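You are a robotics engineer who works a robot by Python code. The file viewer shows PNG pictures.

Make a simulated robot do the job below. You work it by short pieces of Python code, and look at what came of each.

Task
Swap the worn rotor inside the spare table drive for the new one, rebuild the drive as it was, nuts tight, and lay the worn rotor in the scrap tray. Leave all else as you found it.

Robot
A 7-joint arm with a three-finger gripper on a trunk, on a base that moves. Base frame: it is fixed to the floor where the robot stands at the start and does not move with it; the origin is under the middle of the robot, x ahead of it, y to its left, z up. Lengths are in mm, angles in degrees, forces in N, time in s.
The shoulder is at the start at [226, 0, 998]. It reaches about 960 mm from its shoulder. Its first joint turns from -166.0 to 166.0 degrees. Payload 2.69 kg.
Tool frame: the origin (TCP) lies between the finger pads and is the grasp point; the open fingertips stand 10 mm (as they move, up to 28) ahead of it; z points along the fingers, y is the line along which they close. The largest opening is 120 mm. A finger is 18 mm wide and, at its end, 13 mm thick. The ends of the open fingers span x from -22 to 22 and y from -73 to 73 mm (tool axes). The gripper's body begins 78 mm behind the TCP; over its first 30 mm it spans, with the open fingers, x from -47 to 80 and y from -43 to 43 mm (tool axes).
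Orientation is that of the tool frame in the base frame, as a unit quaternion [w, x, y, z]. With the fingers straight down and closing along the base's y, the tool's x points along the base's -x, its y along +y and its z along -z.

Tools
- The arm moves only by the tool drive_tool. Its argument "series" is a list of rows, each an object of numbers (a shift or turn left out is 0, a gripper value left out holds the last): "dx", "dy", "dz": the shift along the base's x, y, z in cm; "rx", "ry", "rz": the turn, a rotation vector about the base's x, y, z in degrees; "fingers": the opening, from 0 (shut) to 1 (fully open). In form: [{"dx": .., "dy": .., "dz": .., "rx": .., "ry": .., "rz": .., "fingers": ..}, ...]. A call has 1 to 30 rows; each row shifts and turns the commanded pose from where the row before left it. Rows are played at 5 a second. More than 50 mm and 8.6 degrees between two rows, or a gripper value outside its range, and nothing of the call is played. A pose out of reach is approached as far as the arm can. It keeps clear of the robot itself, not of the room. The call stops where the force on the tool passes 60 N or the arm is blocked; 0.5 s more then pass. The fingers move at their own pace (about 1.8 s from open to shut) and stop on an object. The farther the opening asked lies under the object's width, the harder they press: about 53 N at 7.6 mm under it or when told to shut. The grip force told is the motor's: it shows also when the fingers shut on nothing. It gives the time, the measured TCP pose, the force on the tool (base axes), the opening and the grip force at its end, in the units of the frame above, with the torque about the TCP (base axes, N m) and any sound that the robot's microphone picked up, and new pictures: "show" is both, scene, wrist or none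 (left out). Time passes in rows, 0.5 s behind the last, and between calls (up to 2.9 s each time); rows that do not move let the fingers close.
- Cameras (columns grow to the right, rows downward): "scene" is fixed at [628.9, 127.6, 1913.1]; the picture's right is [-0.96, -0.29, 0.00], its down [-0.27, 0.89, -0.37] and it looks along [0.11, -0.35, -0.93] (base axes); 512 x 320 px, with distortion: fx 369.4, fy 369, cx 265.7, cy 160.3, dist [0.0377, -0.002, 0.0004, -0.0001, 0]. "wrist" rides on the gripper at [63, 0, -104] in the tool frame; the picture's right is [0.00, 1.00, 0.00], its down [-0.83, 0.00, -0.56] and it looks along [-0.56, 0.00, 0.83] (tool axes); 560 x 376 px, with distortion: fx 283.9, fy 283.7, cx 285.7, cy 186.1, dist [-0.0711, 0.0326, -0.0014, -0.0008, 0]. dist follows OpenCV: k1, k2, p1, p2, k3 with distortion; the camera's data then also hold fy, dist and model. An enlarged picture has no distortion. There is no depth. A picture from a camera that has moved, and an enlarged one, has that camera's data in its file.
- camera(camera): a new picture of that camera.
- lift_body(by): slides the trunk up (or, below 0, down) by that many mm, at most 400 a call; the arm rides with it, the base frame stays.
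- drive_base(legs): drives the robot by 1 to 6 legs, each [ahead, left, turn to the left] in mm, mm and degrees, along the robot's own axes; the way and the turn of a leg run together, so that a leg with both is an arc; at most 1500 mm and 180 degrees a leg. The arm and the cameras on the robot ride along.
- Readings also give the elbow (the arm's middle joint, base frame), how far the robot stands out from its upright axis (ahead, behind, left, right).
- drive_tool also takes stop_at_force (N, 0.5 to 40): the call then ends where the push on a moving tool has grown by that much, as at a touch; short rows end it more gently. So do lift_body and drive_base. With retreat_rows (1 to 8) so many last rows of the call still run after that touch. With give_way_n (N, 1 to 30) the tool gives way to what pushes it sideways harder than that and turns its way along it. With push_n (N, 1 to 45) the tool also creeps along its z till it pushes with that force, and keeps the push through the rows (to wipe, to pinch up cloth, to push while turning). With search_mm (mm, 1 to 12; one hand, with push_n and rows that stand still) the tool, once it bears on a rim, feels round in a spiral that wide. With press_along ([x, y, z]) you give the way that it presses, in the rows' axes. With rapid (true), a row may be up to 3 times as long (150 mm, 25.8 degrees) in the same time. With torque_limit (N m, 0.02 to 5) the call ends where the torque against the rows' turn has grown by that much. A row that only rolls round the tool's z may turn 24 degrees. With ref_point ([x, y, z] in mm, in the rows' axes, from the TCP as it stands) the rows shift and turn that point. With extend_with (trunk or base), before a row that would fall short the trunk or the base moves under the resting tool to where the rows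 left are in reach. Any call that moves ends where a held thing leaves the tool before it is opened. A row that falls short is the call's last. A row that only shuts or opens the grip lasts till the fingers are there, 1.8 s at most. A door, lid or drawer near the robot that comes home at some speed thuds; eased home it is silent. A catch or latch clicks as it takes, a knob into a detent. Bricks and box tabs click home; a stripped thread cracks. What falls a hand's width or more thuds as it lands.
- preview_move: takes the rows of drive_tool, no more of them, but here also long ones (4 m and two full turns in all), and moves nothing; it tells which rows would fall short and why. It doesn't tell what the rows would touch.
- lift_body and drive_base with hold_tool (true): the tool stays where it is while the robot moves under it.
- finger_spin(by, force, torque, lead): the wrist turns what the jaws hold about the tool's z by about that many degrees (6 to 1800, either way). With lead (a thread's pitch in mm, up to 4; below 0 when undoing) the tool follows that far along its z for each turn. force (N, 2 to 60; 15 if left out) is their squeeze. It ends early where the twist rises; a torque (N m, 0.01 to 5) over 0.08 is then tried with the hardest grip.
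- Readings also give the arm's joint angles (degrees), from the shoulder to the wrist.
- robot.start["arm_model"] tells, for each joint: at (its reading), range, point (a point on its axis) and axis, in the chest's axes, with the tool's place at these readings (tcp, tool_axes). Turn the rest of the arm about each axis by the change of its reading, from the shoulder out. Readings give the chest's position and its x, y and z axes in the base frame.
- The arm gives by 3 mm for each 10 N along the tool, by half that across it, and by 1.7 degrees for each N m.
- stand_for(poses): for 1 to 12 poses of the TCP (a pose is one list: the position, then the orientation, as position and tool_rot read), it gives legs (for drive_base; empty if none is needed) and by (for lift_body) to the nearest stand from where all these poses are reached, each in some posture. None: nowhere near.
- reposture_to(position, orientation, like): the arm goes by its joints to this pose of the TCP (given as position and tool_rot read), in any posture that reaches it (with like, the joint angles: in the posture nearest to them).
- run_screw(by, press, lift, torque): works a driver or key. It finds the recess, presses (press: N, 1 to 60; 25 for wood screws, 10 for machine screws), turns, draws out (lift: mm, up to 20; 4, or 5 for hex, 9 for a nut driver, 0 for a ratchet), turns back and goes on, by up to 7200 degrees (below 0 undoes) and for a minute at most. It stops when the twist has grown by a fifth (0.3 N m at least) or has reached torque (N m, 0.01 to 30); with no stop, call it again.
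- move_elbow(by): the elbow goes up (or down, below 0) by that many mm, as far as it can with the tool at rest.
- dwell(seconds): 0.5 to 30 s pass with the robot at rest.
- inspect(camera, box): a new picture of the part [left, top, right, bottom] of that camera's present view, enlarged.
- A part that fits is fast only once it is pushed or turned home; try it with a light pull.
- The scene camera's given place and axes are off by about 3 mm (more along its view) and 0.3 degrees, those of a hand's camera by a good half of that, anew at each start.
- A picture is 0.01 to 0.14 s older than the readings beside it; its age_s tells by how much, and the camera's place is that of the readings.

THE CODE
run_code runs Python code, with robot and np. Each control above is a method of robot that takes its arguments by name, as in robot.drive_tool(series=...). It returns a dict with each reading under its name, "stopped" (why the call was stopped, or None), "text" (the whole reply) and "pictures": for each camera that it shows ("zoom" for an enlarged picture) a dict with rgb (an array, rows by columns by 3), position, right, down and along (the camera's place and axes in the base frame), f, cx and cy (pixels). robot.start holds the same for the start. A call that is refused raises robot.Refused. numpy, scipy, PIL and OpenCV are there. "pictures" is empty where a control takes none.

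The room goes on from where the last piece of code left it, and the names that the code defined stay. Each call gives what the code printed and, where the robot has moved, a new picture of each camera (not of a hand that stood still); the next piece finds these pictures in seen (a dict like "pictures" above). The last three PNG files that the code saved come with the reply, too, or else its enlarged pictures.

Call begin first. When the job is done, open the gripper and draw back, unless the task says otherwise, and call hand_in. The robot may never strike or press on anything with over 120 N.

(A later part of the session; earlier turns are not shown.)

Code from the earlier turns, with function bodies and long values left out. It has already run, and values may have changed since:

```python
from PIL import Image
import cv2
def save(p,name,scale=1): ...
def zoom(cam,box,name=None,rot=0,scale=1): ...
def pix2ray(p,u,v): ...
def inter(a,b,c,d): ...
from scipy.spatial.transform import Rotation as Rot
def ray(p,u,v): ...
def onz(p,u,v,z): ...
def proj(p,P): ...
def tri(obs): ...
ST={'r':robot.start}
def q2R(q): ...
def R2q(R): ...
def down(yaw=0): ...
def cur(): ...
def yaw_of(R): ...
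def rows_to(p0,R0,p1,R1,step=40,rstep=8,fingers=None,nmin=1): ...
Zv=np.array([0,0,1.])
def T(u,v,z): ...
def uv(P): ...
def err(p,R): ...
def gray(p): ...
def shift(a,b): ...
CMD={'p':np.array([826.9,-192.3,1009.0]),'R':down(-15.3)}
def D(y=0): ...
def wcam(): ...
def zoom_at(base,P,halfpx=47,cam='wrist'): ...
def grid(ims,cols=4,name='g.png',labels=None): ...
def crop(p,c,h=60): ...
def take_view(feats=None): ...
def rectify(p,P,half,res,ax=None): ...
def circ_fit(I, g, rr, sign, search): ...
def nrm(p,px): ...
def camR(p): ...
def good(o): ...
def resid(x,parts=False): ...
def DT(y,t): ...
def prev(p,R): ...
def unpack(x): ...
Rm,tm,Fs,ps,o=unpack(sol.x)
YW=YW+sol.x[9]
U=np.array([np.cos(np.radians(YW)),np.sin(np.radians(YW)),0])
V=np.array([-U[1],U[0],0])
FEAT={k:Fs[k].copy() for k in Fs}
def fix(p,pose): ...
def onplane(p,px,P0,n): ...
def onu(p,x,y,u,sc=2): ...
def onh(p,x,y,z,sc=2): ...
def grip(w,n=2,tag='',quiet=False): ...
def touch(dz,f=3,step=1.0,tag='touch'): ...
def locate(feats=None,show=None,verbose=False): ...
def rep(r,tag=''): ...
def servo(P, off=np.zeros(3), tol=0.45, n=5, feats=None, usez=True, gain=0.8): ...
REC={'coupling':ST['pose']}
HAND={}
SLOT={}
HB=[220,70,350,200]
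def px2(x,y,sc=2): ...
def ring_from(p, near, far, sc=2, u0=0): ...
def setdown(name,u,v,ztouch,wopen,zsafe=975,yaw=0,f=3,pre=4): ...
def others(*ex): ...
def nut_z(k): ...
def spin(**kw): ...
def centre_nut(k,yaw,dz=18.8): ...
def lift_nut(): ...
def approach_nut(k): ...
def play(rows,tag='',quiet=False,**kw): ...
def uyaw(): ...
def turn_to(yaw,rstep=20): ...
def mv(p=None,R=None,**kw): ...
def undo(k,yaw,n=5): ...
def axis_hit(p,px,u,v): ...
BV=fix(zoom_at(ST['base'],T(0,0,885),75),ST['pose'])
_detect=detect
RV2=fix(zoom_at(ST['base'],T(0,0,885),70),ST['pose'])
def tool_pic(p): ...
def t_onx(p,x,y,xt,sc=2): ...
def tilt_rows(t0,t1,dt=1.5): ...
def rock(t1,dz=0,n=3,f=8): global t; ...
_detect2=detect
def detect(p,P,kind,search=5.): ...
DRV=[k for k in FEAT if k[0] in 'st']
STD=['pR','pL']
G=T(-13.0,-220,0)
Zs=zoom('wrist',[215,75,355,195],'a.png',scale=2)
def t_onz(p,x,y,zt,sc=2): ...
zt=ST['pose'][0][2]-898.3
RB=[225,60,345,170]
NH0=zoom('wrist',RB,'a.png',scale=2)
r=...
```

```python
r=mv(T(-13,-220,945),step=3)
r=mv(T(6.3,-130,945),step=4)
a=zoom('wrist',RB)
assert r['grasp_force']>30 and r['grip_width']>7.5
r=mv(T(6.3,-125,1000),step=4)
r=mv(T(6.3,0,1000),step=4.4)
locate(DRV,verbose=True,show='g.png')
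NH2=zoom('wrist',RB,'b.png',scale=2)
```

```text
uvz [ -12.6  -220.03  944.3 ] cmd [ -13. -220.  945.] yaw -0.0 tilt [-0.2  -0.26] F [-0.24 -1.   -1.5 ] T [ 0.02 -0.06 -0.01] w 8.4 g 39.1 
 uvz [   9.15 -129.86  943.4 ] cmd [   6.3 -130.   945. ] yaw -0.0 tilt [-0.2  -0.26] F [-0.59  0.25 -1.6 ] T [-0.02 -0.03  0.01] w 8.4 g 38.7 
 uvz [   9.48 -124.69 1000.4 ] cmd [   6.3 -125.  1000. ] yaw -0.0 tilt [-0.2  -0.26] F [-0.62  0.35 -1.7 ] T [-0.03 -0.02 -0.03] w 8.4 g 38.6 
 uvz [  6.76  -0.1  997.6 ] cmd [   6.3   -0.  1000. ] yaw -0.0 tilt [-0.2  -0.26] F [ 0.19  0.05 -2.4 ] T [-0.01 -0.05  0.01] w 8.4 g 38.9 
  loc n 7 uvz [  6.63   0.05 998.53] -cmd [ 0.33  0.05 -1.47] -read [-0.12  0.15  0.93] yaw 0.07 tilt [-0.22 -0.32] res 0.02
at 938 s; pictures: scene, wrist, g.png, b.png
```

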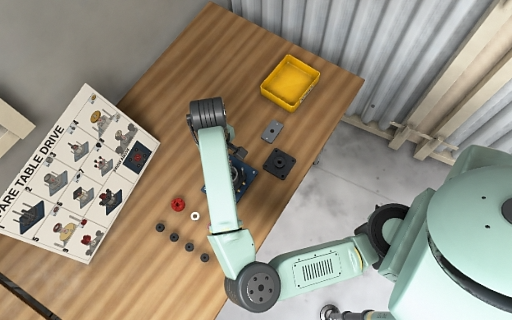

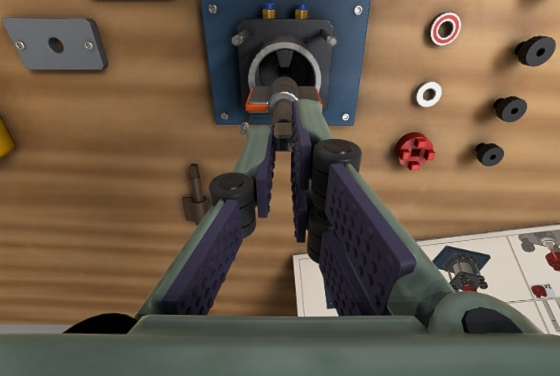

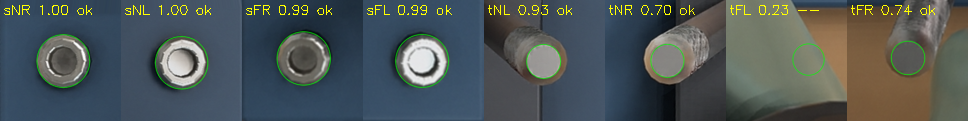

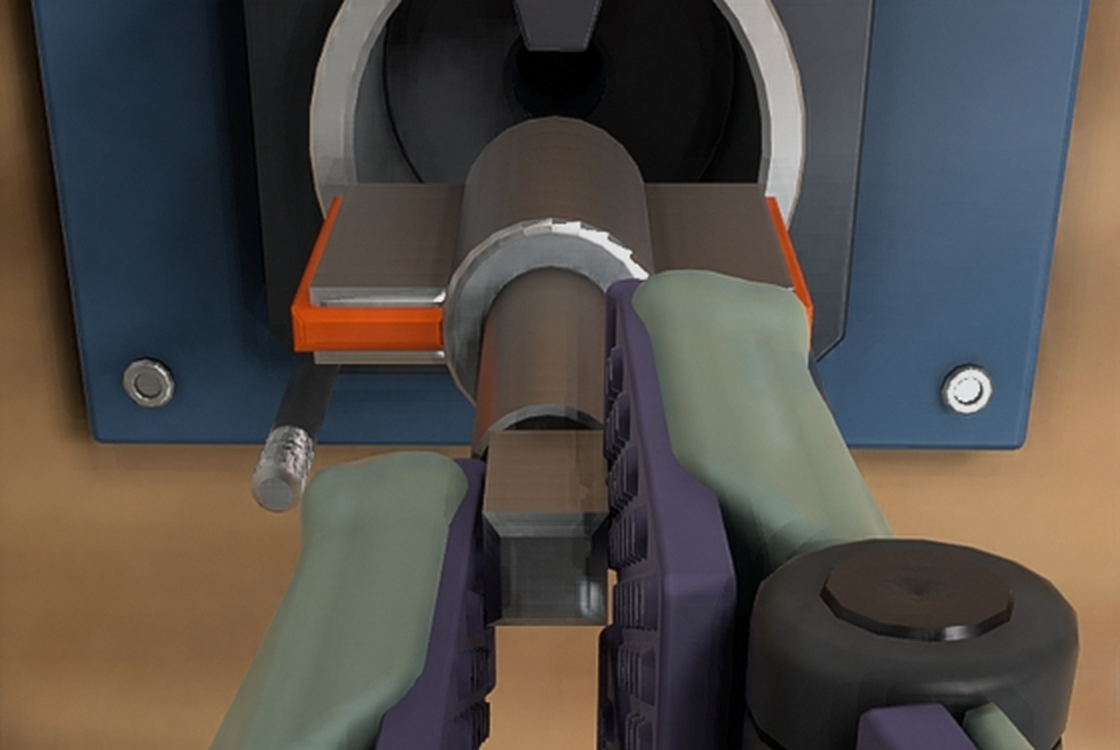

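```python
hb=t_onz(NH2,554,116,103.8); hb0=t_onz(NH0,554,120,103.8)
vb=(t_onz(NH2,344,183,103.5)+t_onz(NH2,763,184,103.5))/2
sq=(t_onz(NH2,483,512,14.5)+t_onz(NH2,608,625,14.5))/2
print(hb,hb0,vb,sq, t_onz(NH2,552,220,64.8))
OFFb=np.array([hb[0]-10,vb[1],103.8]); OFFt=sq.copy(); ax=(OFFb-OFFt)/np.linalg.norm(OFFb-OFFt); print(OFFb,OFFt,np.degrees(ax[:2]))
def level(ax=np.array([0,0,1.]),yaw=None,off=np.zeros(3)):
    p,R=ST['pose']; a=R.apply(ax); rv=np.cross(a,[0,0,-1.])
    if yaw is not None: rv=rv+Zv*np.radians(((yaw+YW-yaw_of(R))+180)%360-180)
    dR=Rot.from_rotvec(rv); P=CMD['p']+CMD['R'].apply(off); R1=dR*CMD['R']
    mv(P-R1.apply(off),R1,quiet=True); print('  levelled by',np.degrees(rv))
level(ax,0)
mv(CMD['p']-Zv*10,step=3,quiet=True)
locate(DRV,verbose=True); print('axis',np.degrees(ST['pose'][1].apply(ax)@np.stack([U,V],1)))
servo(T(0,0,883),off=OFFb,tol=0.5,n=4,feats=DRV)
r=mv(CMD['p']-Zv*10,step=1.5,stop_at_force=2.5)
servo(T(0,0,873),off=OFFb,tol=0.4,n=4,feats=DRV,usez=False)
NH3=zoom('wrist',[215,40,355,150],'b.png',scale=2)
```

```text
[ 15.55   0.47 103.8 ] [ 15.15   0.47 103.8 ] [  8.83   0.44 103.5 ] [ 6.27  0.24 14.5 ] [15.64  0.4  64.8 ]
[  5.55   0.44 103.8 ] [ 6.27  0.24 14.5 ] [-0.46  0.12]
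  levelled by [ 0.26  0.18 -0.07]
  loc n 7 uvz [  7.29   0.02 989.49] -cmd [ 0.99  0.02 -0.51] -read [-0.   -0.54 -0.31] yaw 0.08 tilt [-0.5   0.11] res 0.02
axis [-0.04  0.24]
  servo n 7 err [-0.83 -0.65 -2.76] yaw 0.08 tilt [-0.5   0.11]
  servo n 7 err [-0.97 -0.69  0.3 ] yaw 0.07 tilt [-0.5   0.11]
  servo n 7 err [-0.23 -0.15 -0.04] yaw 0.07 tilt [-0.49  0.11]
 uvz [  6.41  -1.86 978.  ] cmd [  4.86  -1.08 978.03] yaw 0.2 tilt [-0.49  0.16] F [ 0.07  0.12 -2.  ] T [ 0.03 -0.01  0.  ] w 8.4 g 38.6 
  servo n 7 err [0.56 0.74 0.  ] yaw 0.06 tilt [-0.51  0.1 ]
  servo n 7 err [0.62 0.68 0.  ] yaw 0.06 tilt [-0.5   0.09]
  servo n 7 err [-0.36  0.13  0.  ] yaw 0.07 tilt [-0.48  0.1 ]
at 944 s; pictures: scene, wrist, b.png
```

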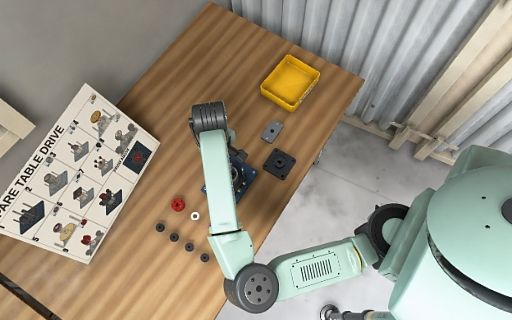

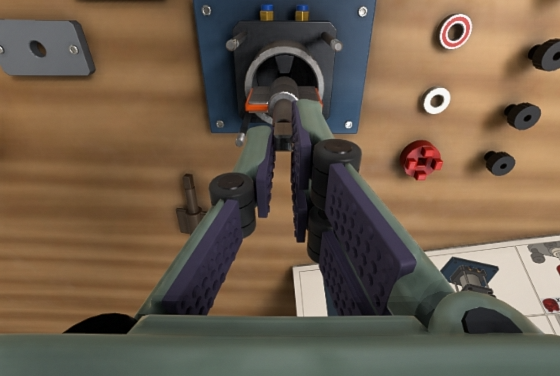

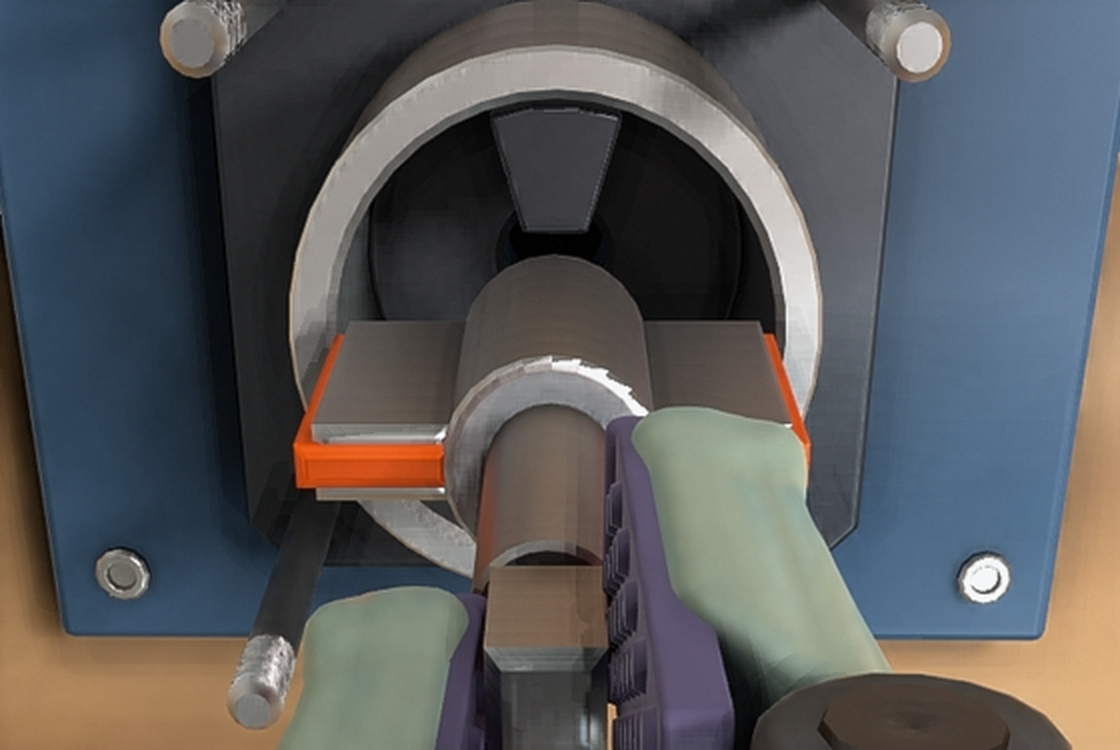

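```python
def insert(off,target_uv,zs,f=3,step=1.0,feats=None,tol=0.5):
    for z in zs:
        p,R=ST['pose']; P=p+R.apply(off); e=T(*target_uv,z)-P
        if np.hypot(e[0],e[1])<tol: e[:2]=0
        else: e[:2]*=0.6
        r=mv(CMD['p']+e,step=step,stop_at_force=f,hold=2,quiet=True)
        p,R=locate(feats or DRV); F=np.array(r.get('mean force',r['contact_force']))
        print('  at',uv(p+R.apply(off)),'n',ST['nobs'],'F',np.array([F@U,F@V,F[2]]),'w',r['grip_width'],'g',r['grasp_force'])
        if r['stopped']: return r
    return r
r=insert(OFFb,(0,0),[869,865,858,850,843,838,834,831,828])
NH3=zoom('wrist',[215,60,355,170],'b.png',scale=2)
```

```text
at [ -0.28  -0.56 869.75] n 7 F [-0.25  0.18 -1.89] w 8.4 g 38.9
  at [  0.47   0.86 865.02] n 7 F [-0.09 -0.1  -2.13] w 8.4 g 38.6
  at [  0.98  -0.12 856.89] n 7 F [ 0.55  0.23 -1.95] w 8.4 g 38.7
  at [ -0.71  -0.28 850.38] n 6 F [-0.03  0.23 -1.85] w 8.4 g 39.1
  at [  0.2   -0.07 841.85] n 6 F [ 0.3   0.08 -2.33] w 8.4 g 39.3
  at [  0.35  -0.09 839.43] n 6 F [ 0.27  0.05 -2.25] w 8.4 g 39.2
  at [ -0.35   0.32 833.63] n 5 F [-0.09 -0.46 -2.  ] w 8.4 g 38.7
  at [ -0.11   0.3  831.11] n 5 F [ 0.57 -0.5  -1.8 ] w 8.4 g 38.8
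 uvz [  7.26   1.08 934.4 ] cmd [  5.53   0.12 934.4 ] yaw 0.2 tilt [-0.49  0.16] F [ 0.04  0.22 -1.6 ] T [ 0.01  0.   -0.04] w 8.4 g 39.3 STOP stopped in row 4: the force on the tool changed by as much as was asked; the commanded pose now lies on the row's line, as far along as the tool got
  at [ -0.07   0.35 830.67] n 5 F [ 0.04  0.22 -1.6 ] w 8.4 g 39.3
at 959 s; pictures: scene, wrist, b.png
```

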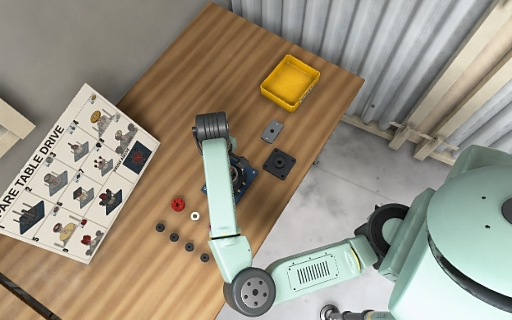

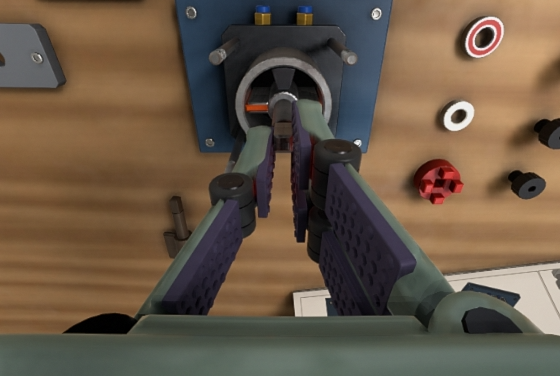

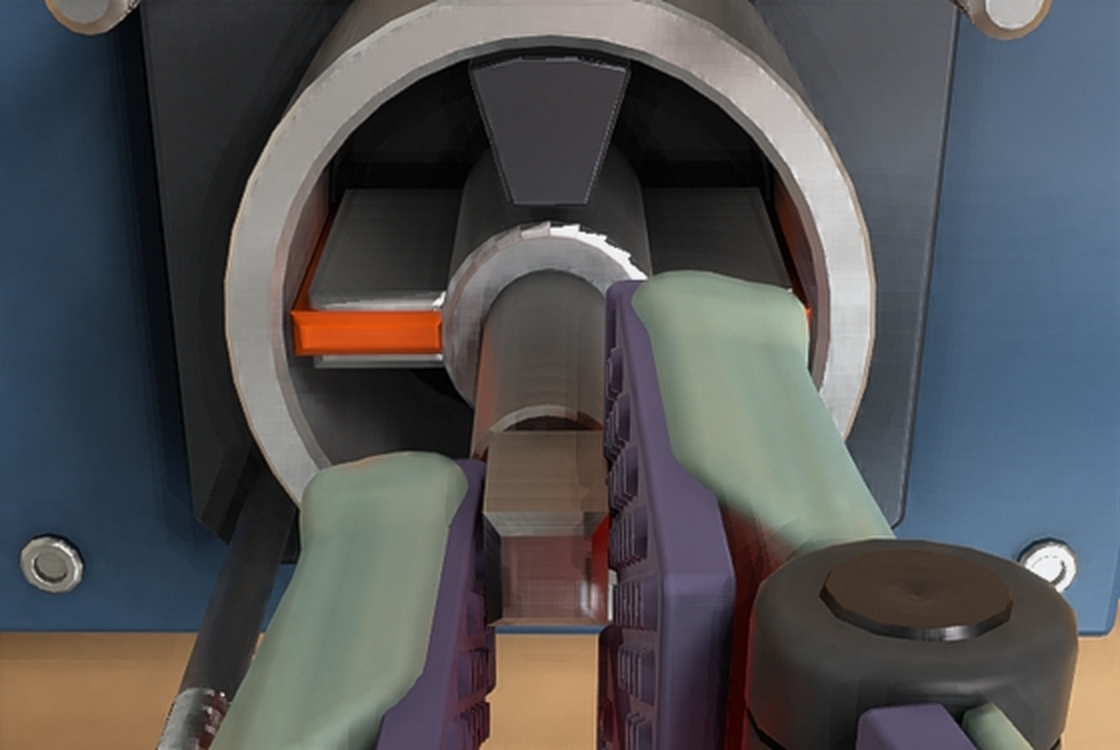

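```python
r=play([{'dz':-0.06}]*4+[{'dx':0}]*3)
p,R=locate(DRV); print(uv(p+R.apply(OFFb)))
play([{'dz':0.12}]+[{'dx':0}]*2)
grip(14,quiet=True); grip(26)
mv(CMD['p']+Zv*35,step=6,quiet=True,stop_at_force=4)
mv(T(-28,-1,976),D(0),fingers=1.0,quiet=True); grip(120,quiet=True); locate(DRV,verbose=True)
RV3=fix(zoom_at(ST['base'],T(0,0,885),70),ST['pose']); save(RV3,'c.png',2)
```

```text
uvz [  5.89  -0.34 933.5 ] cmd [  5.53   0.12 932.  ] yaw 0.2 tilt [-0.37  0.18] F [0.04 0.61 4.73] T [-0.04  0.01  0.01] w 8.4 g 38.8 
[  0.21   0.12 830.5 ]
 uvz [  5.89  -0.34 933.5 ] cmd [  5.53   0.12 933.2 ] yaw 0.2 tilt [-0.37  0.18] F [0.16 0.43 2.41] T [-0.01 -0.    0.03] w 8.4 g 38.8 
 uvz [  5.89  -0.34 933.7 ] cmd [  5.53   0.12 933.2 ] yaw 0.2 tilt [-0.49  0.16] F [0.14 0.16 0.21] T [ 0.01 -0.02  0.01] w 26.1 g 0.1 
  loc n 8 uvz [-25.52  -1.05 973.75] -cmd [ 2.48 -0.05 -2.25] -read [ 0.5  -0.18 -0.15] yaw 0.03 tilt [-0.2  -0.12] res 0.01
at 968 s; pictures: scene, wrist, c.png
```

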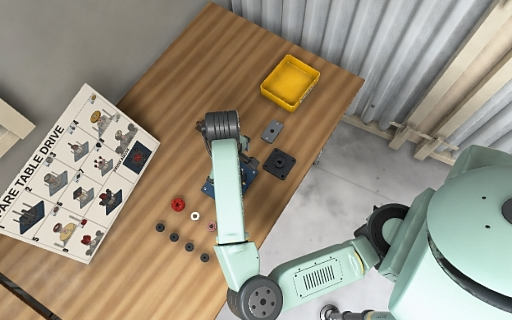

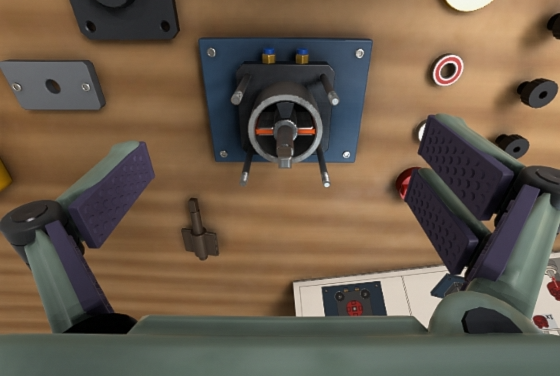

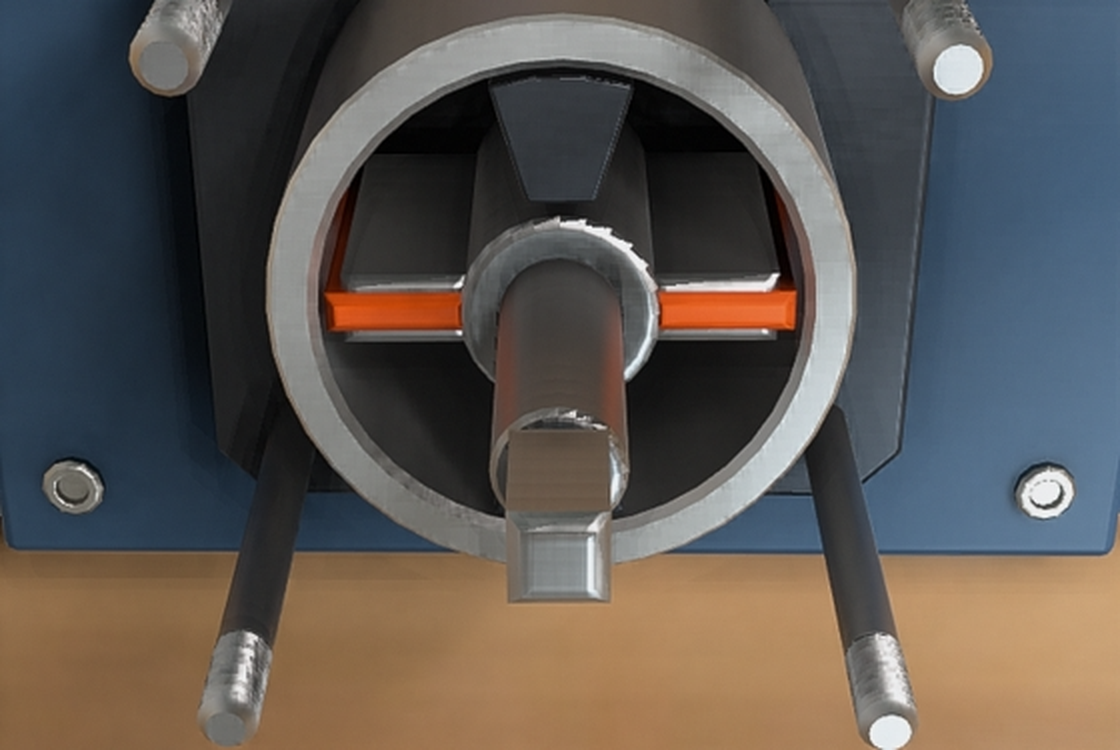

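```python
print('old',[onh(RV2,*a,919.3) for a in [(508,509),(611,510),(609,599),(508,598)]])
print('new',[onh(RV3,*a,919.3) for a in [(507,512),(611,512),(610,602),(508,602)]])
SH=np.mean([onh(RV3,*a,919.3) for a in [(507,512),(611,512),(610,602),(508,602)]],0); print(SH)
PART={'disc':dict(h=5.6,R=(28.3,28.9),f=lambda f:-(f[...,1]-f[...,2])/(f.sum(-1)+30)),
      'bearing':dict(h=8.0,R=(11.4,12.3),f=lambda f:-(f[...,0]-f[...,1])/(f.sum(-1)+30)),
      'spacer':dict(h=7.5,R=(12.7,13.2),f=lambda f:-np.log(f.sum(-1)+30)),
      'nut':dict(h=25.0,R=(3.25,3.7),f=lambda f:np.log(f.sum(-1)+30))}
def ring(kind,P,base,pose,search=4.,ax=None,name='r.png'):
    d=PART[kind]; half=d['R'][1]+search+1.5
    dist=np.linalg.norm(P-base['position']); z=fix(zoom_at(base,P,max(47,1.55*half*284/dist)),pose)
    a,b=(U,V) if ax is None else ax
    im,g=rectify(z,P,half,0.08,(a,b)); x,s,e=circ_fit(d['f'](im.astype(float)),g,d['R'],1,search)
    res=g[1]-g[0]; cv2.circle(im,(int((x[1]-g[0])/res*16),int((x[0]-g[0])/res*16)),int(x[2]/res*16),(0,255,0),1,cv2.LINE_AA,4)
    if name: Image.fromarray(im).save(name)
    print('  ring',kind,'d',x[:2],'r %.2f score %.2f e %.2f'%(x[2],s,e))
    return P+x[0]*a+x[1]*b,x[2],s
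def inhand(kind,zt,name='h.png',search=2.5):
    I=(np.zeros(3),Rot.identity()); b=fix(wcam(),I)
    P,r,s=ring(kind,np.array([0,0.3,zt]),b,I,search,(np.array([-1.,0,0]),np.array([0,1.,0])),name); print('  in hand',P); return P
TABLE=799.9
mv(T(-110,150,975),D(0),fingers=67/120,quiet=True); grip(67,quiet=True)
mv(T(-110,150,850),step=20,quiet=True,hold=2)
locate(DRV,verbose=True,show='g.png')
P,r_,s_=ring('disc',T(-110,150,TABLE+5.6),ST['base'],ST['pose']); print(uv(P))
```

```text
old [array([ -4.23,  -3.98, 919.3 ]), array([ -4.16,   4.28, 919.3 ]), array([  4.11,   4.25, 919.3 ]), array([  4.04,  -4.06, 919.3 ])]
new [array([ -3.78,  -4.1 , 919.3 ]), array([ -3.82,   4.12, 919.3 ]), array([  4.37,   4.18, 919.3 ]), array([  4.42,  -4.09, 919.3 ])]
[  0.3    0.03 919.3 ]
  loc n 0 uvz [-110.1   149.24  849.6 ] -cmd [-0.1  -0.76 -0.4 ] -read [0. 0. 0.] yaw 0.18 tilt [-0.1  -0.13] res 0.00
  ring disc d [-2.64  0.15] r 28.92 score 0.94 e 0.08
[-112.64  150.15  805.5 ]
at 972 s; pictures: scene, wrist, g.png, r.png
```

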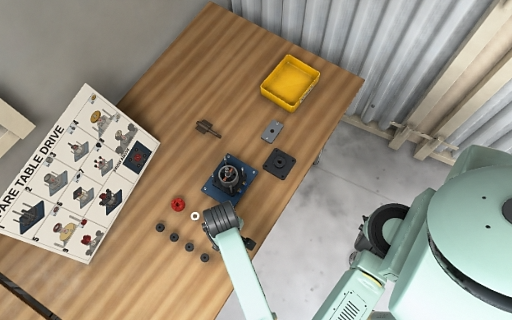

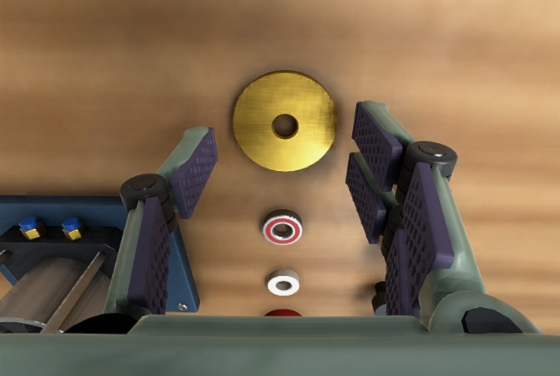

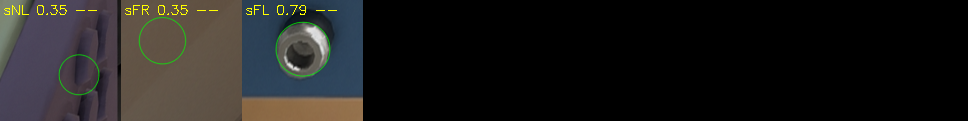

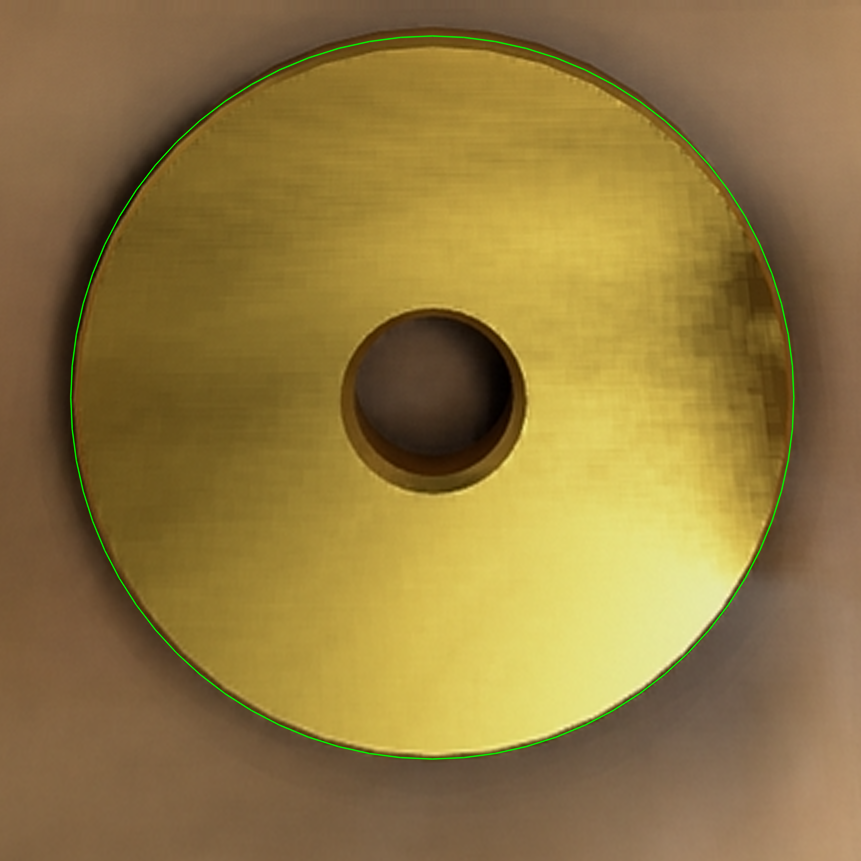

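```python
PART['disc']=dict(h=5.6,R=(7.1,7.6),f=lambda f:np.log(f.sum(-1)+30))
I0=(np.zeros(3),Rot.identity()); TAX=(np.array([-1.,0,0]),np.array([0,1.,0]))
def ring_pic(kind,z,P,search=3.):
    d=PART[kind]; half=d['R'][1]+search+1.5
    im,g=rectify(z,P,half,0.06,TAX); x,s,e=circ_fit(d['f'](im.astype(float)),g,d['R'],1,search)
    res=g[1]-g[0]; cv2.circle(im,(int((x[1]-g[0])/res*16),int((x[0]-g[0])/res*16)),int(x[2]/res*16),(0,255,0),1,cv2.LINE_AA,4)
    return P+x[0]*TAX[0]+x[1]*TAX[1],x[2],s,e,cv2.resize(im,(280,280),interpolation=cv2.INTER_AREA)
ZT={'disc':REC['disc'][0][2]-875.5,'bearing':REC['bearing'][0][2]-884.0,'spacer':REC['spacer'][0][2]-905.5,'nut':19.2}
ims=[];lab=[]
for kind,pics in [('disc',[HAND['disc'],SLOT['disc']['pic'],SLOT['disc']['open']]),('bearing',[HAND['bearing'],SLOT['bearing']['pic'],SLOT['bearing']['open']]),('spacer',[HAND['spacer'],SLOT['spacer']['pic'],SLOT['spacer']['open']]),('nut',[HAND['nut'],SLOT['nNL']['pic'],SLOT['nNL']['open']])]:
    for p in pics:
        P,r_,s_,e_,im=ring_pic(kind,fix(p,I0),np.array([0,0.2,ZT[kind]])); print(kind,P,'r %.3f s %.2f e %.3f'%(r_,s_,e_)); ims.append(im); lab.append(kind)
grid(ims,6,'g.png',lab)
```

```text
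disc [ 0.01  0.52 24.32] r 7.502 s 0.48 e 0.038
disc [-0.01  0.54 24.32] r 7.499 s 0.99 e 0.009
disc [ 0.51  1.37 24.32] r 7.500 s 0.98 e 0.010
bearing [-0.8   0.57 21.97] r 11.890 s 0.98 e 0.017
bearing [-0.79  0.58 21.97] r 11.875 s 0.99 e 0.020
bearing [-0.77  0.55 21.97] r 11.874 s 0.99 e 0.015
spacer [-1.14  0.56 22.35] r 12.706 s 0.59 e 0.076
spacer [-0.74  0.58 22.35] r 12.998 s 0.69 e 0.036
spacer [-0.78  0.6  22.35] r 13.015 s 0.92 e 0.033
nut [ 0.52  0.55 19.2 ] r 3.421 s 0.96 e 0.033
nut [ 0.52  0.62 19.2 ] r 3.676 s 0.89 e 0.017
nut [ 1.27  0.2  19.2 ] r 3.665 s 0.99 e 0.017
at 972 s; pictures: g.png
```

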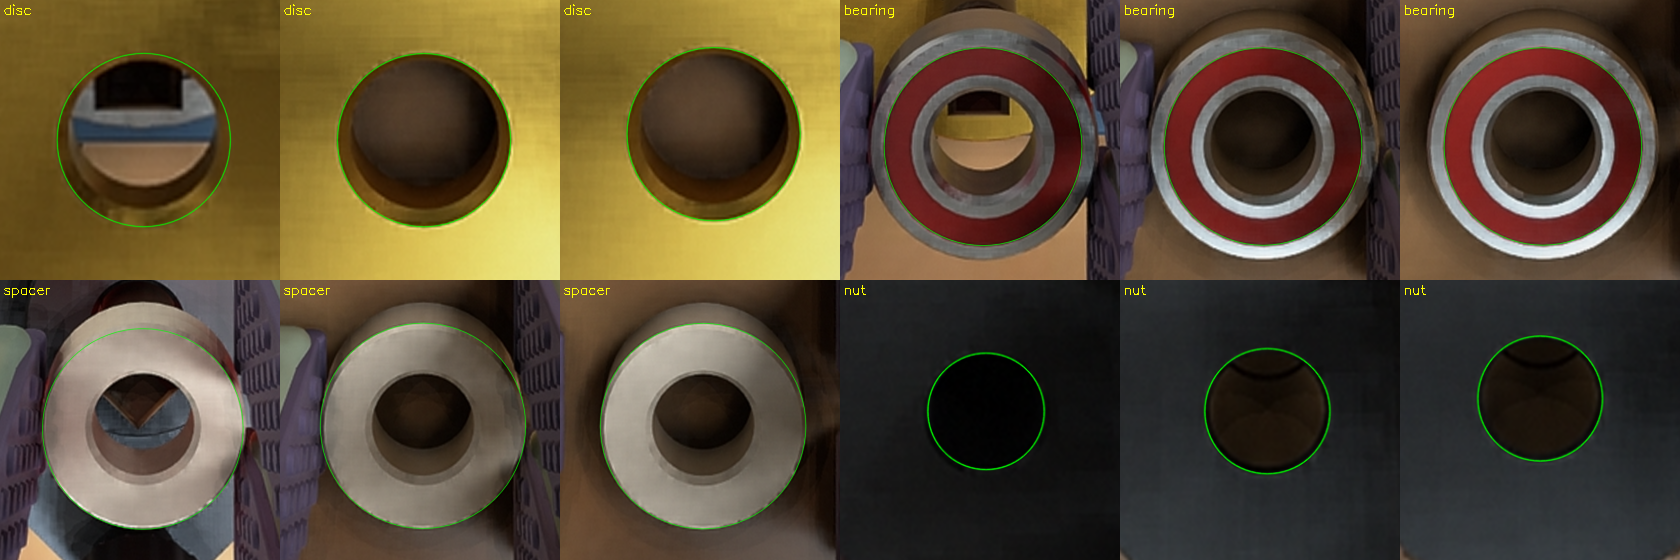

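```python
RREF={'disc':7.50,'bearing':11.875,'spacer':13.0,'nut':3.67}
def rel(kind,Pg,search=3.,scale=True):
    b=fix(wcam(),I0); dist=np.linalg.norm(Pg-b['position'])
    z=fix(zoom_at(b,Pg,max(47,1.55*(PART[kind]['R'][1]+search)*284/dist)),I0)
    P,r_,s_,e_,im=ring_pic(kind,z,Pg,search); ST['im']=im
    if scale: P=tm+(P-tm)*RREF[kind]/r_
    print('  rel',kind,P,'r %.3f s %.2f e %.3f'%(r_,s_,e_)); return P
def pick(kind,name,wopen,wgrip,des=None,scale=True):
    s=SLOT[name]; des=np.array([0,0.3,ZT[kind]]) if des is None else des
    ims=[]
    mv(s['cmd']+Zv*18,s['R'],fingers=wopen/120,step=20,quiet=True)
    mv(s['cmd']+Zv*5,step=3,quiet=True,stop_at_force=3,hold=2)
    ztop=TABLE+PART[kind]['h']
    Pg=np.array([0,0.3,cur()[0][2]-ztop]); P=rel(kind,Pg,4.,scale); ims.append(ST['im'])
    for i in range(5):
        e=P-des
        if abs(e[0])<0.7 and abs(e[1])<1.0 and abs(e[2])<0.6: break
        r=mv(CMD['p']+CMD['R'].apply(e)*(1 if i==0 else 0.75),step=1.5,quiet=True,stop_at_force=3,hold=2)
        P=rel(kind,des if scale else np.array([0,0.3,cur()[0][2]-ztop]),3.,scale); ims.append(ST['im'])
    grip(wgrip[0],quiet=True); r=grip(wgrip[1],n=3)
    P1=rel(kind,np.array([0,0.3,P[2]]),3.,scale); ims.append(ST['im'])
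    mv(CMD['p']+Zv*12,step=2.5,quiet=True,hold=2)
    P2=rel(kind,P1,2.,scale); ims.append(ST['im']); rep(ST['r'])
    grid(ims,4,'g.png')
    return P2
OFF=pick('disc','disc',67,(61,53))
```

```text
rel disc [ 1.48  0.63 28.23] r 7.459 s 0.98 e 0.012
  rel disc [ 0.21  1.45 24.28] r 7.502 s 0.99 e 0.009
  rel disc [-0.31  0.58 25.29] r 7.443 s 0.98 e 0.010
  rel disc [-0.87 -0.36 23.92] r 7.523 s 0.98 e 0.009
  rel disc [ 0.83  0.37 24.26] r 7.503 s 0.97 e 0.008
  rel disc [ 0.77  0.41 24.16] r 7.509 s 0.97 e 0.010
 uvz [-109.72  150.49  828.9 ] cmd [-111.37  150.95  830.04] yaw 0.2 tilt [-0.1  -0.13] F [-0.06 -0.19 -0.26] T [-0.01 -0.    0.02] w 57.1 g 24.7 
  rel disc [ 0.8   0.57 24.27] r 7.493 s 0.96 e 0.010
  rel disc [ 0.79  0.57 24.32] r 7.498 s 0.95 e 0.004
 uvz [-111.16  150.82  841.2 ] cmd [-111.37  150.95  842.04] yaw 0.1 tilt [ 0.02 -0.11] F [-0.04  0.15 -1.47] T [ 0.02 -0.01 -0.01] w 57.1 g 25.1
at 983 s; pictures: scene, wrist, g.png
```

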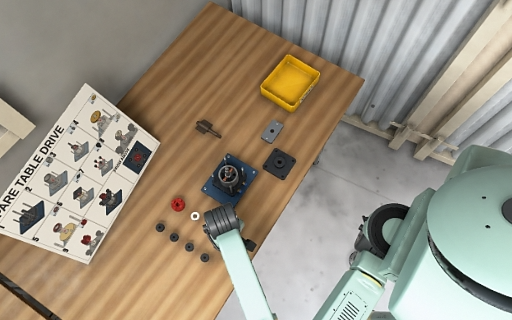

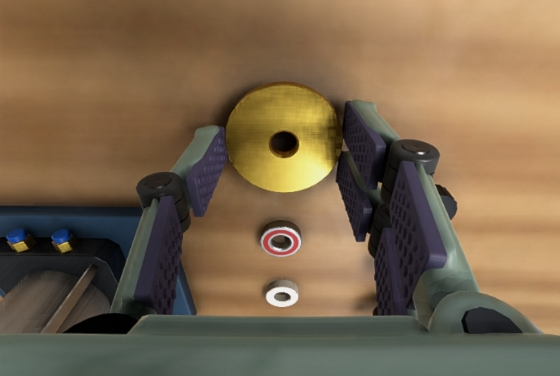

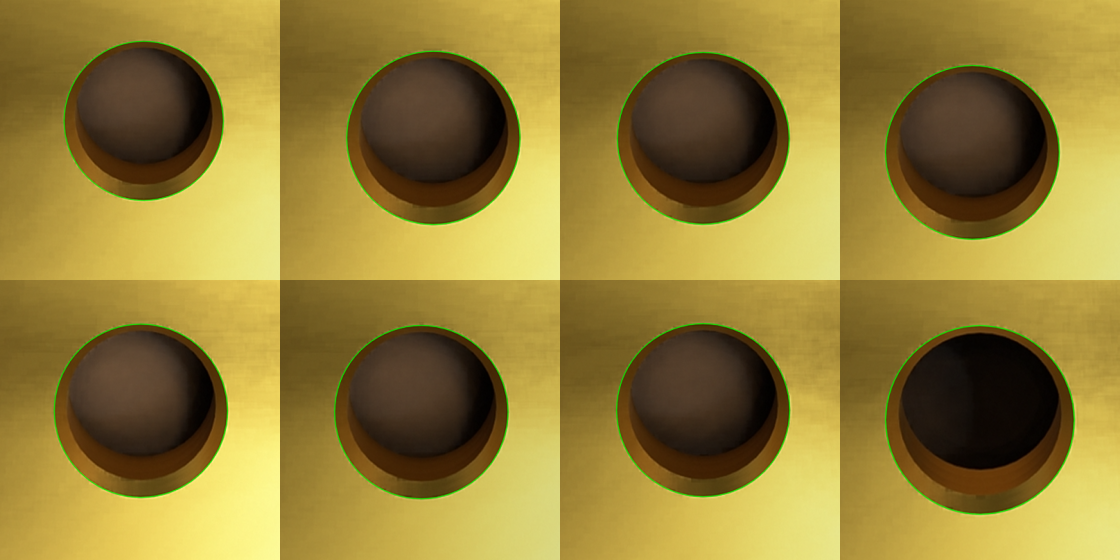

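```python
mv(CMD['p']*[1,1,0]+Zv*965,step=12,quiet=True,hold=0)
mv(T(0.8,-0.5,965),D(0),step=12,quiet=True,hold=2)
locate(DRV,verbose=True); level(yaw=0)
o=rel('disc',OFF,2.,scale=False)
mv(CMD['p']-Zv*10,step=3,quiet=True)
servo(T(SH[0],SH[1],929.5),off=OFF,tol=0.45,n=5,feats=DRV)
r=insert(OFF,SH[:2],[925,921,917,912,908,903,895,886,879,876,873],f=3)
save(zoom('wrist',[160,40,410,230]),'a.png',2)
```

```text
loc n 4 uvz [  0.62  -1.16 964.45] -cmd [-0.18 -0.66 -0.55] -read [-0.52  0.39  0.75] yaw 0.11 tilt [ 0.01 -0.05] res 0.01
  levelled by [ 0.05 -0.01 -0.11]
  rel disc [ 0.76  0.57 24.32] r 7.508 s 0.58 e 0.022
  servo n 4 err [-0.28  2.18 -0.19] yaw 0.05 tilt [ 0.   -0.06]
  servo n 4 err [-0.26 -0.38  0.43] yaw 0.03 tilt [ 0.01 -0.11]
  servo n 4 err [-0.35 -0.49 -0.07] yaw 0.05 tilt [ 0.01 -0.1 ]
  servo n 4 err [ 0.13 -1.31  0.37] yaw 0.03 tilt [ 0.01 -0.09]
  servo n 4 err [ 0.33  0.08 -0.19] yaw 0.05 tilt [ 0.   -0.09]
  at [  0.32  -0.7  925.96] n 5 F [-0.06 -0.34 -1.14] w 57.1 g 24.9
  at [ -0.52  -0.02 921.01] n 6 F [ 0.19 -0.11 -1.45] w 57.1 g 25.1
  at [ -0.19  -0.04 917.45] n 5 F [-0.1   0.25 -1.  ] w 57.1 g 25.5
  at [  0.01   0.34 911.62] n 5 F [ 0.1  -0.05 -1.07] w 57.1 g 25.5
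  at [  0.26   0.44 907.62] n 6 F [-0.42 -0.11 -1.75] w 57.1 g 25.2
  at [  0.82  -0.45 902.49] n 5 F [-0.54  0.61 -1.3 ] w 57.1 g 24.8
  at [  0.16  -0.31 895.94] n 6 F [-0.55  0.2  -1.39] w 57.1 g 25.1
  at [ -0.08  -0.22 886.06] n 6 F [ 0.42 -0.06 -1.15] w 57.1 g 24.5
  at [  0.35  -0.6  878.38] n 5 F [-0.13  0.18 -1.09] w 57.1 g 24.8
  at [  0.42  -0.59 876.81] n 5 F [ 0.16  0.01 -0.78] w 57.1 g 24.7
 uvz [  1.27  -0.16 899.7 ] cmd [  0.29   0.76 899.81] yaw 0.1 tilt [ 0.14 -0.21] F [-0.38 -0.52  0.3 ] T [-0.06 -0.02  0.01] w 57.1 g 25.1 STOP stopped in row 4: the force on the tool changed by as much as was asked; the commanded pose now lies on the row's line, as far along as the tool got
  at [  0.03   0.22 875.85] n 6 F [-0.38 -0.52  0.3 ] w 57.1 g 25.1
at 1012 s; pictures: scene, wrist, a.png
```

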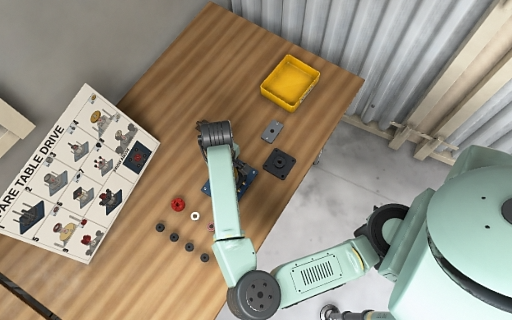

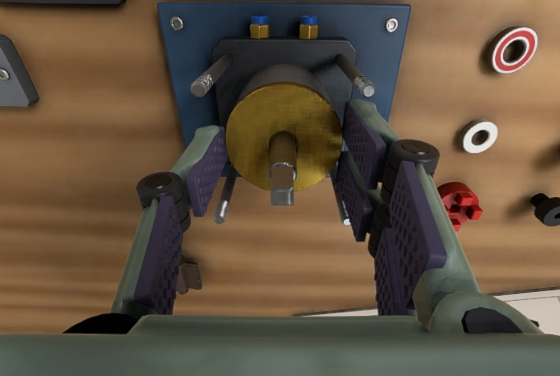

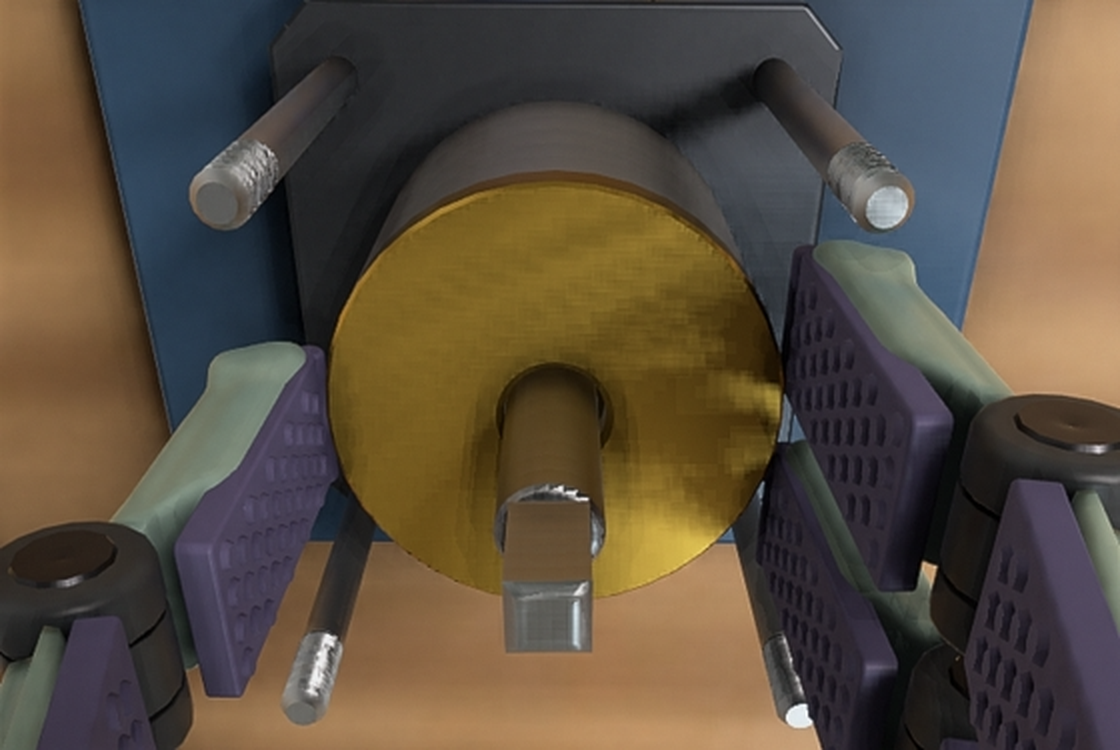

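```python
grip(61,n=1,quiet=True); grip(67,n=1)
mv(CMD['p']+Zv*65,step=6,quiet=True,stop_at_force=4)
mv(T(-35,150,965),D(0),quiet=True,hold=0)
OFF=pick('bearing','bearing',38,(32,23.5))
mv(CMD['p']*[1,1,0]+Zv*965,step=15,quiet=True,hold=0)
mv(T(0,-0.5,965),D(0),step=15,quiet=True,hold=2)
locate(DRV,verbose=True); level(yaw=0)
o=rel('bearing',OFF,2.,scale=False)
mv(CMD['p']-Zv*10,step=3,quiet=True)
servo(T(SH[0],SH[1],932),off=OFF,tol=0.45,n=5,feats=DRV)
r=insert(OFF,SH[:2],[927,923,919,914,910,905,897,888,885,881],f=3)
save(zoom('wrist',HB),'a.png',2)
```

```text
uvz [  1.27  -0.16 899.7 ] cmd [  0.29   0.76 899.81] yaw 0.1 tilt [ 0.02 -0.11] F [-0.07  0.1   0.23] T [0.02 0.01 0.  ] w 66.4 g 0.1 
  rel bearing [ 1.47  1.35 25.16] r 11.898 s 0.99 e 0.018
  rel bearing [-0.3  -0.11 22.01] r 11.871 s 0.99 e 0.016
 uvz [-35.43 150.5  828.8 ] cmd [-36.47 151.05 830.62] yaw 0.1 tilt [ 0.14 -0.21] F [ 0.06  0.09 -0.08] T [-0.    0.01 -0.01] w 27.1 g 20.2 
  rel bearing [-0.35  0.59 22.03] r 11.874 s 0.98 e 0.017
  rel bearing [-0.33  0.61 22.02] r 11.875 s 0.99 e 0.023
 uvz [-36.01 149.2  843.  ] cmd [-36.47 151.05 842.62] yaw 0.1 tilt [ 0.14 -0.21] F [ 0.06 -0.08  0.24] T [-0.03  0.   -0.01] w 27.1 g 19.7 
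  loc n 5 uvz [  0.3   -1.03 965.65] -cmd [ 0.3  -0.53  0.65] -read [-0.68  1.08  0.65] yaw 0.06 tilt [-0.14 -0.19] res 0.02
  levelled by [ 0.15 -0.18 -0.06]
  rel bearing [-0.85  0.64 22.02] r 12.118 s 0.97 e 0.014
  servo n 5 err [ 0.34  1.42 -0.62] yaw 0.03 tilt [-0.14 -0.2 ]
  servo n 5 err [0.31 1.42 0.7 ] yaw 0.03 tilt [-0.16 -0.18]
  servo n 5 err [-0.53 -0.27  0.9 ] yaw 0.04 tilt [-0.19 -0.2 ]
  servo n 5 err [-0.36 -0.28 -0.2 ] yaw 0.02 tilt [-0.17 -0.2 ]
  servo n 5 err [ 0.44  0.3  -0.16] yaw 0.02 tilt [-0.15 -0.19]
  servo n 5 err [ 0.43  0.24 -0.13] yaw 0.03 tilt [-0.16 -0.19]
  at [  0.15  -0.1  927.03] n 5 F [-0.39  0.14 -0.07] w 27.1 g 19.0
  at [ -0.28   0.58 922.76] n 5 F [-0.05  0.16 -0.4 ] w 27.1 g 19.7
  at [  1.16   0.28 919.39] n 5 F [-0.17 -0.06  0.16] w 27.1 g 19.5
  at [  0.7    0.48 915.37] n 5 F [-0.32  0.44 -0.02] w 27.1 g 19.3
  at [  0.64   0.05 908.7 ] n 5 F [-0.13 -0.59  0.12] w 27.1 g 19.3
  at [ -0.56  -0.26 905.87] n 5 F [ 0.45 -0.01 -0.05] w 27.1 g 19.8
  at [  0.98   0.43 896.58] n 5 F [0.01 0.19 0.04] w 27.1 g 19.4
  at [ -0.29   0.27 887.05] n 5 F [ 0.36 -0.1  -0.25] w 27.1 g 19.4
  at [ -0.17   0.23 884.54] n 5 F [ 0.31 -0.29 -0.52] w 27.1 g 19.1
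 uvz [ -0.12   0.38 904.9 ] cmd [  0.48   0.48 905.07] yaw 0.1 tilt [ 0.02 -0.11] F [-0.15  0.29  3.7 ] T [ 0.   -0.01 -0.02] w 27.1 g 19.6 STOP stopped in row 6: the force on the tool changed by as much as was asked; the commanded pose now lies on the row's line, as far along as the tool got
  at [ -0.03   0.17 883.29] n 5 F [-0.15  0.29  3.7 ] w 27.1 g 19.6
at 1053 s; pictures: scene, wrist, g.png, a.png
```

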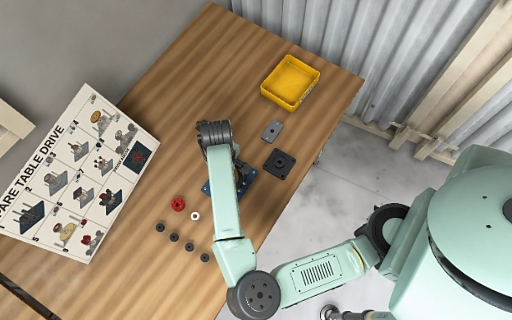

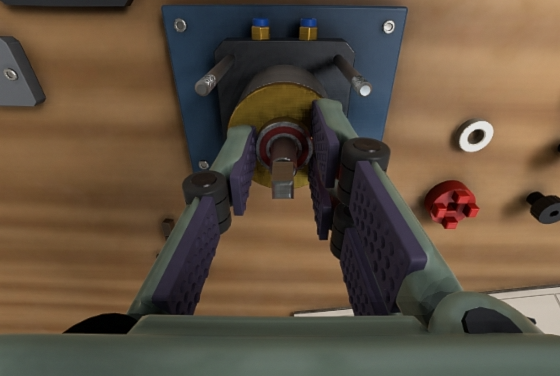

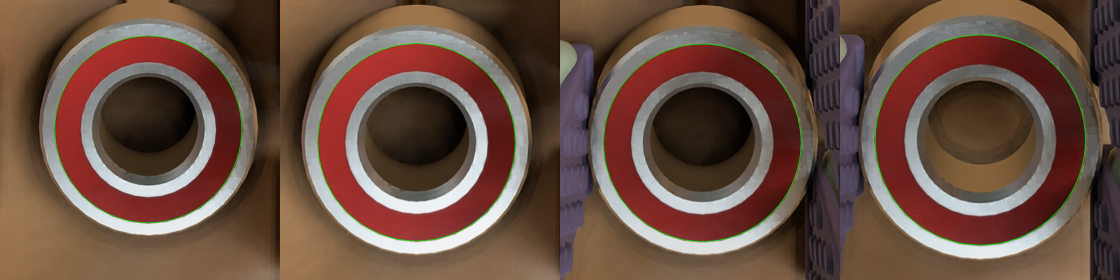

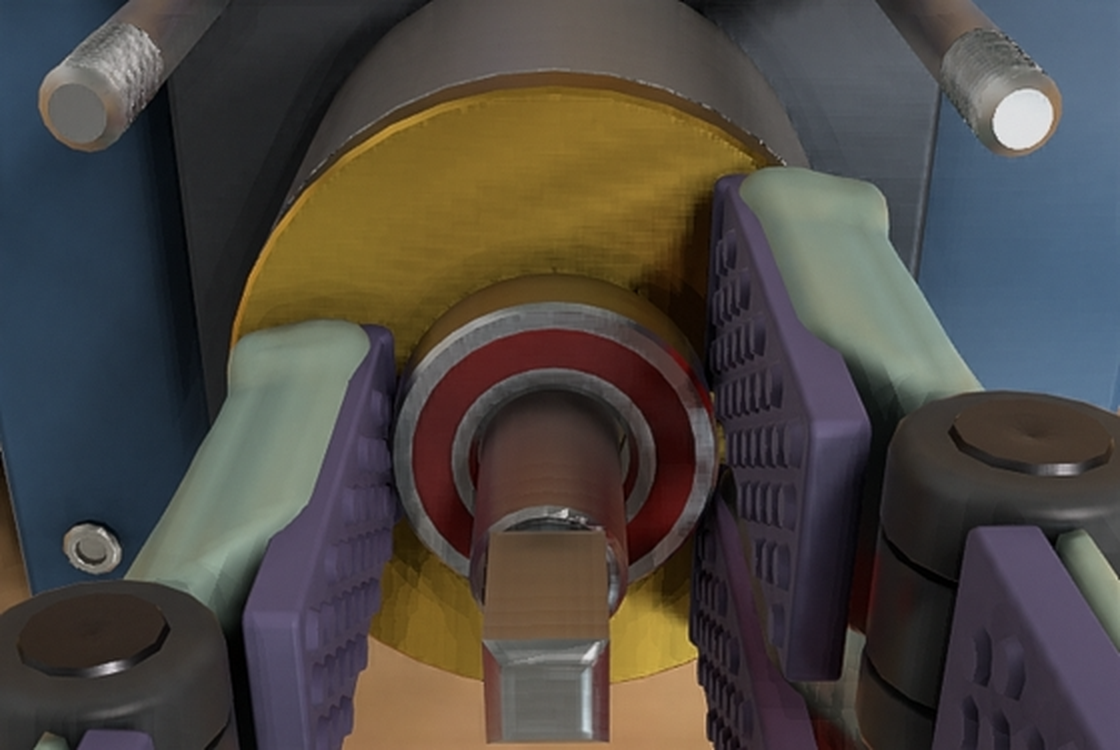

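```python
grip(32,n=1,quiet=True); grip(40,n=1)
mv(CMD['p']+Zv*65,step=6,quiet=True,stop_at_force=4)
mv(T(-40,0,975),D(0),fingers=1.0,quiet=True); grip(120,quiet=True); locate(DRV,verbose=True)
BV2=fix(zoom_at(ST['base'],T(0,0,885),75),ST['pose']); save(BV2,'b.png',2)
for p in (BV,BV2):
    im,g=rectify(p,T(0,0,884),16,0.06); x,s,e=circ_fit(PART['bearing']['f'](im.astype(float)),g,(11.4,12.3),1,2.); print(x,s,e)
```

```text
uvz [ -0.22   0.36 905.  ] cmd [  0.48   0.48 905.07] yaw 0.1 tilt [ 0.02 -0.11] F [-0.   -0.03 -0.07] T [-0.02 -0.01  0.01] w 39.7 g 0.1 
  loc n 8 uvz [-39.56  -0.61 975.36] -cmd [ 0.44 -0.61  0.36] -read [-0.61  0.42  0.16] yaw 0.06 tilt [-0.15 -0.15] res 0.02
[ 0.36 -0.39 11.87] 0.8128074340470965 0.01958152632965149
[ 0.08  0.2  11.87] 0.8042460056118027 0.01679171116246536
at 1060 s; pictures: scene, wrist, b.png
```

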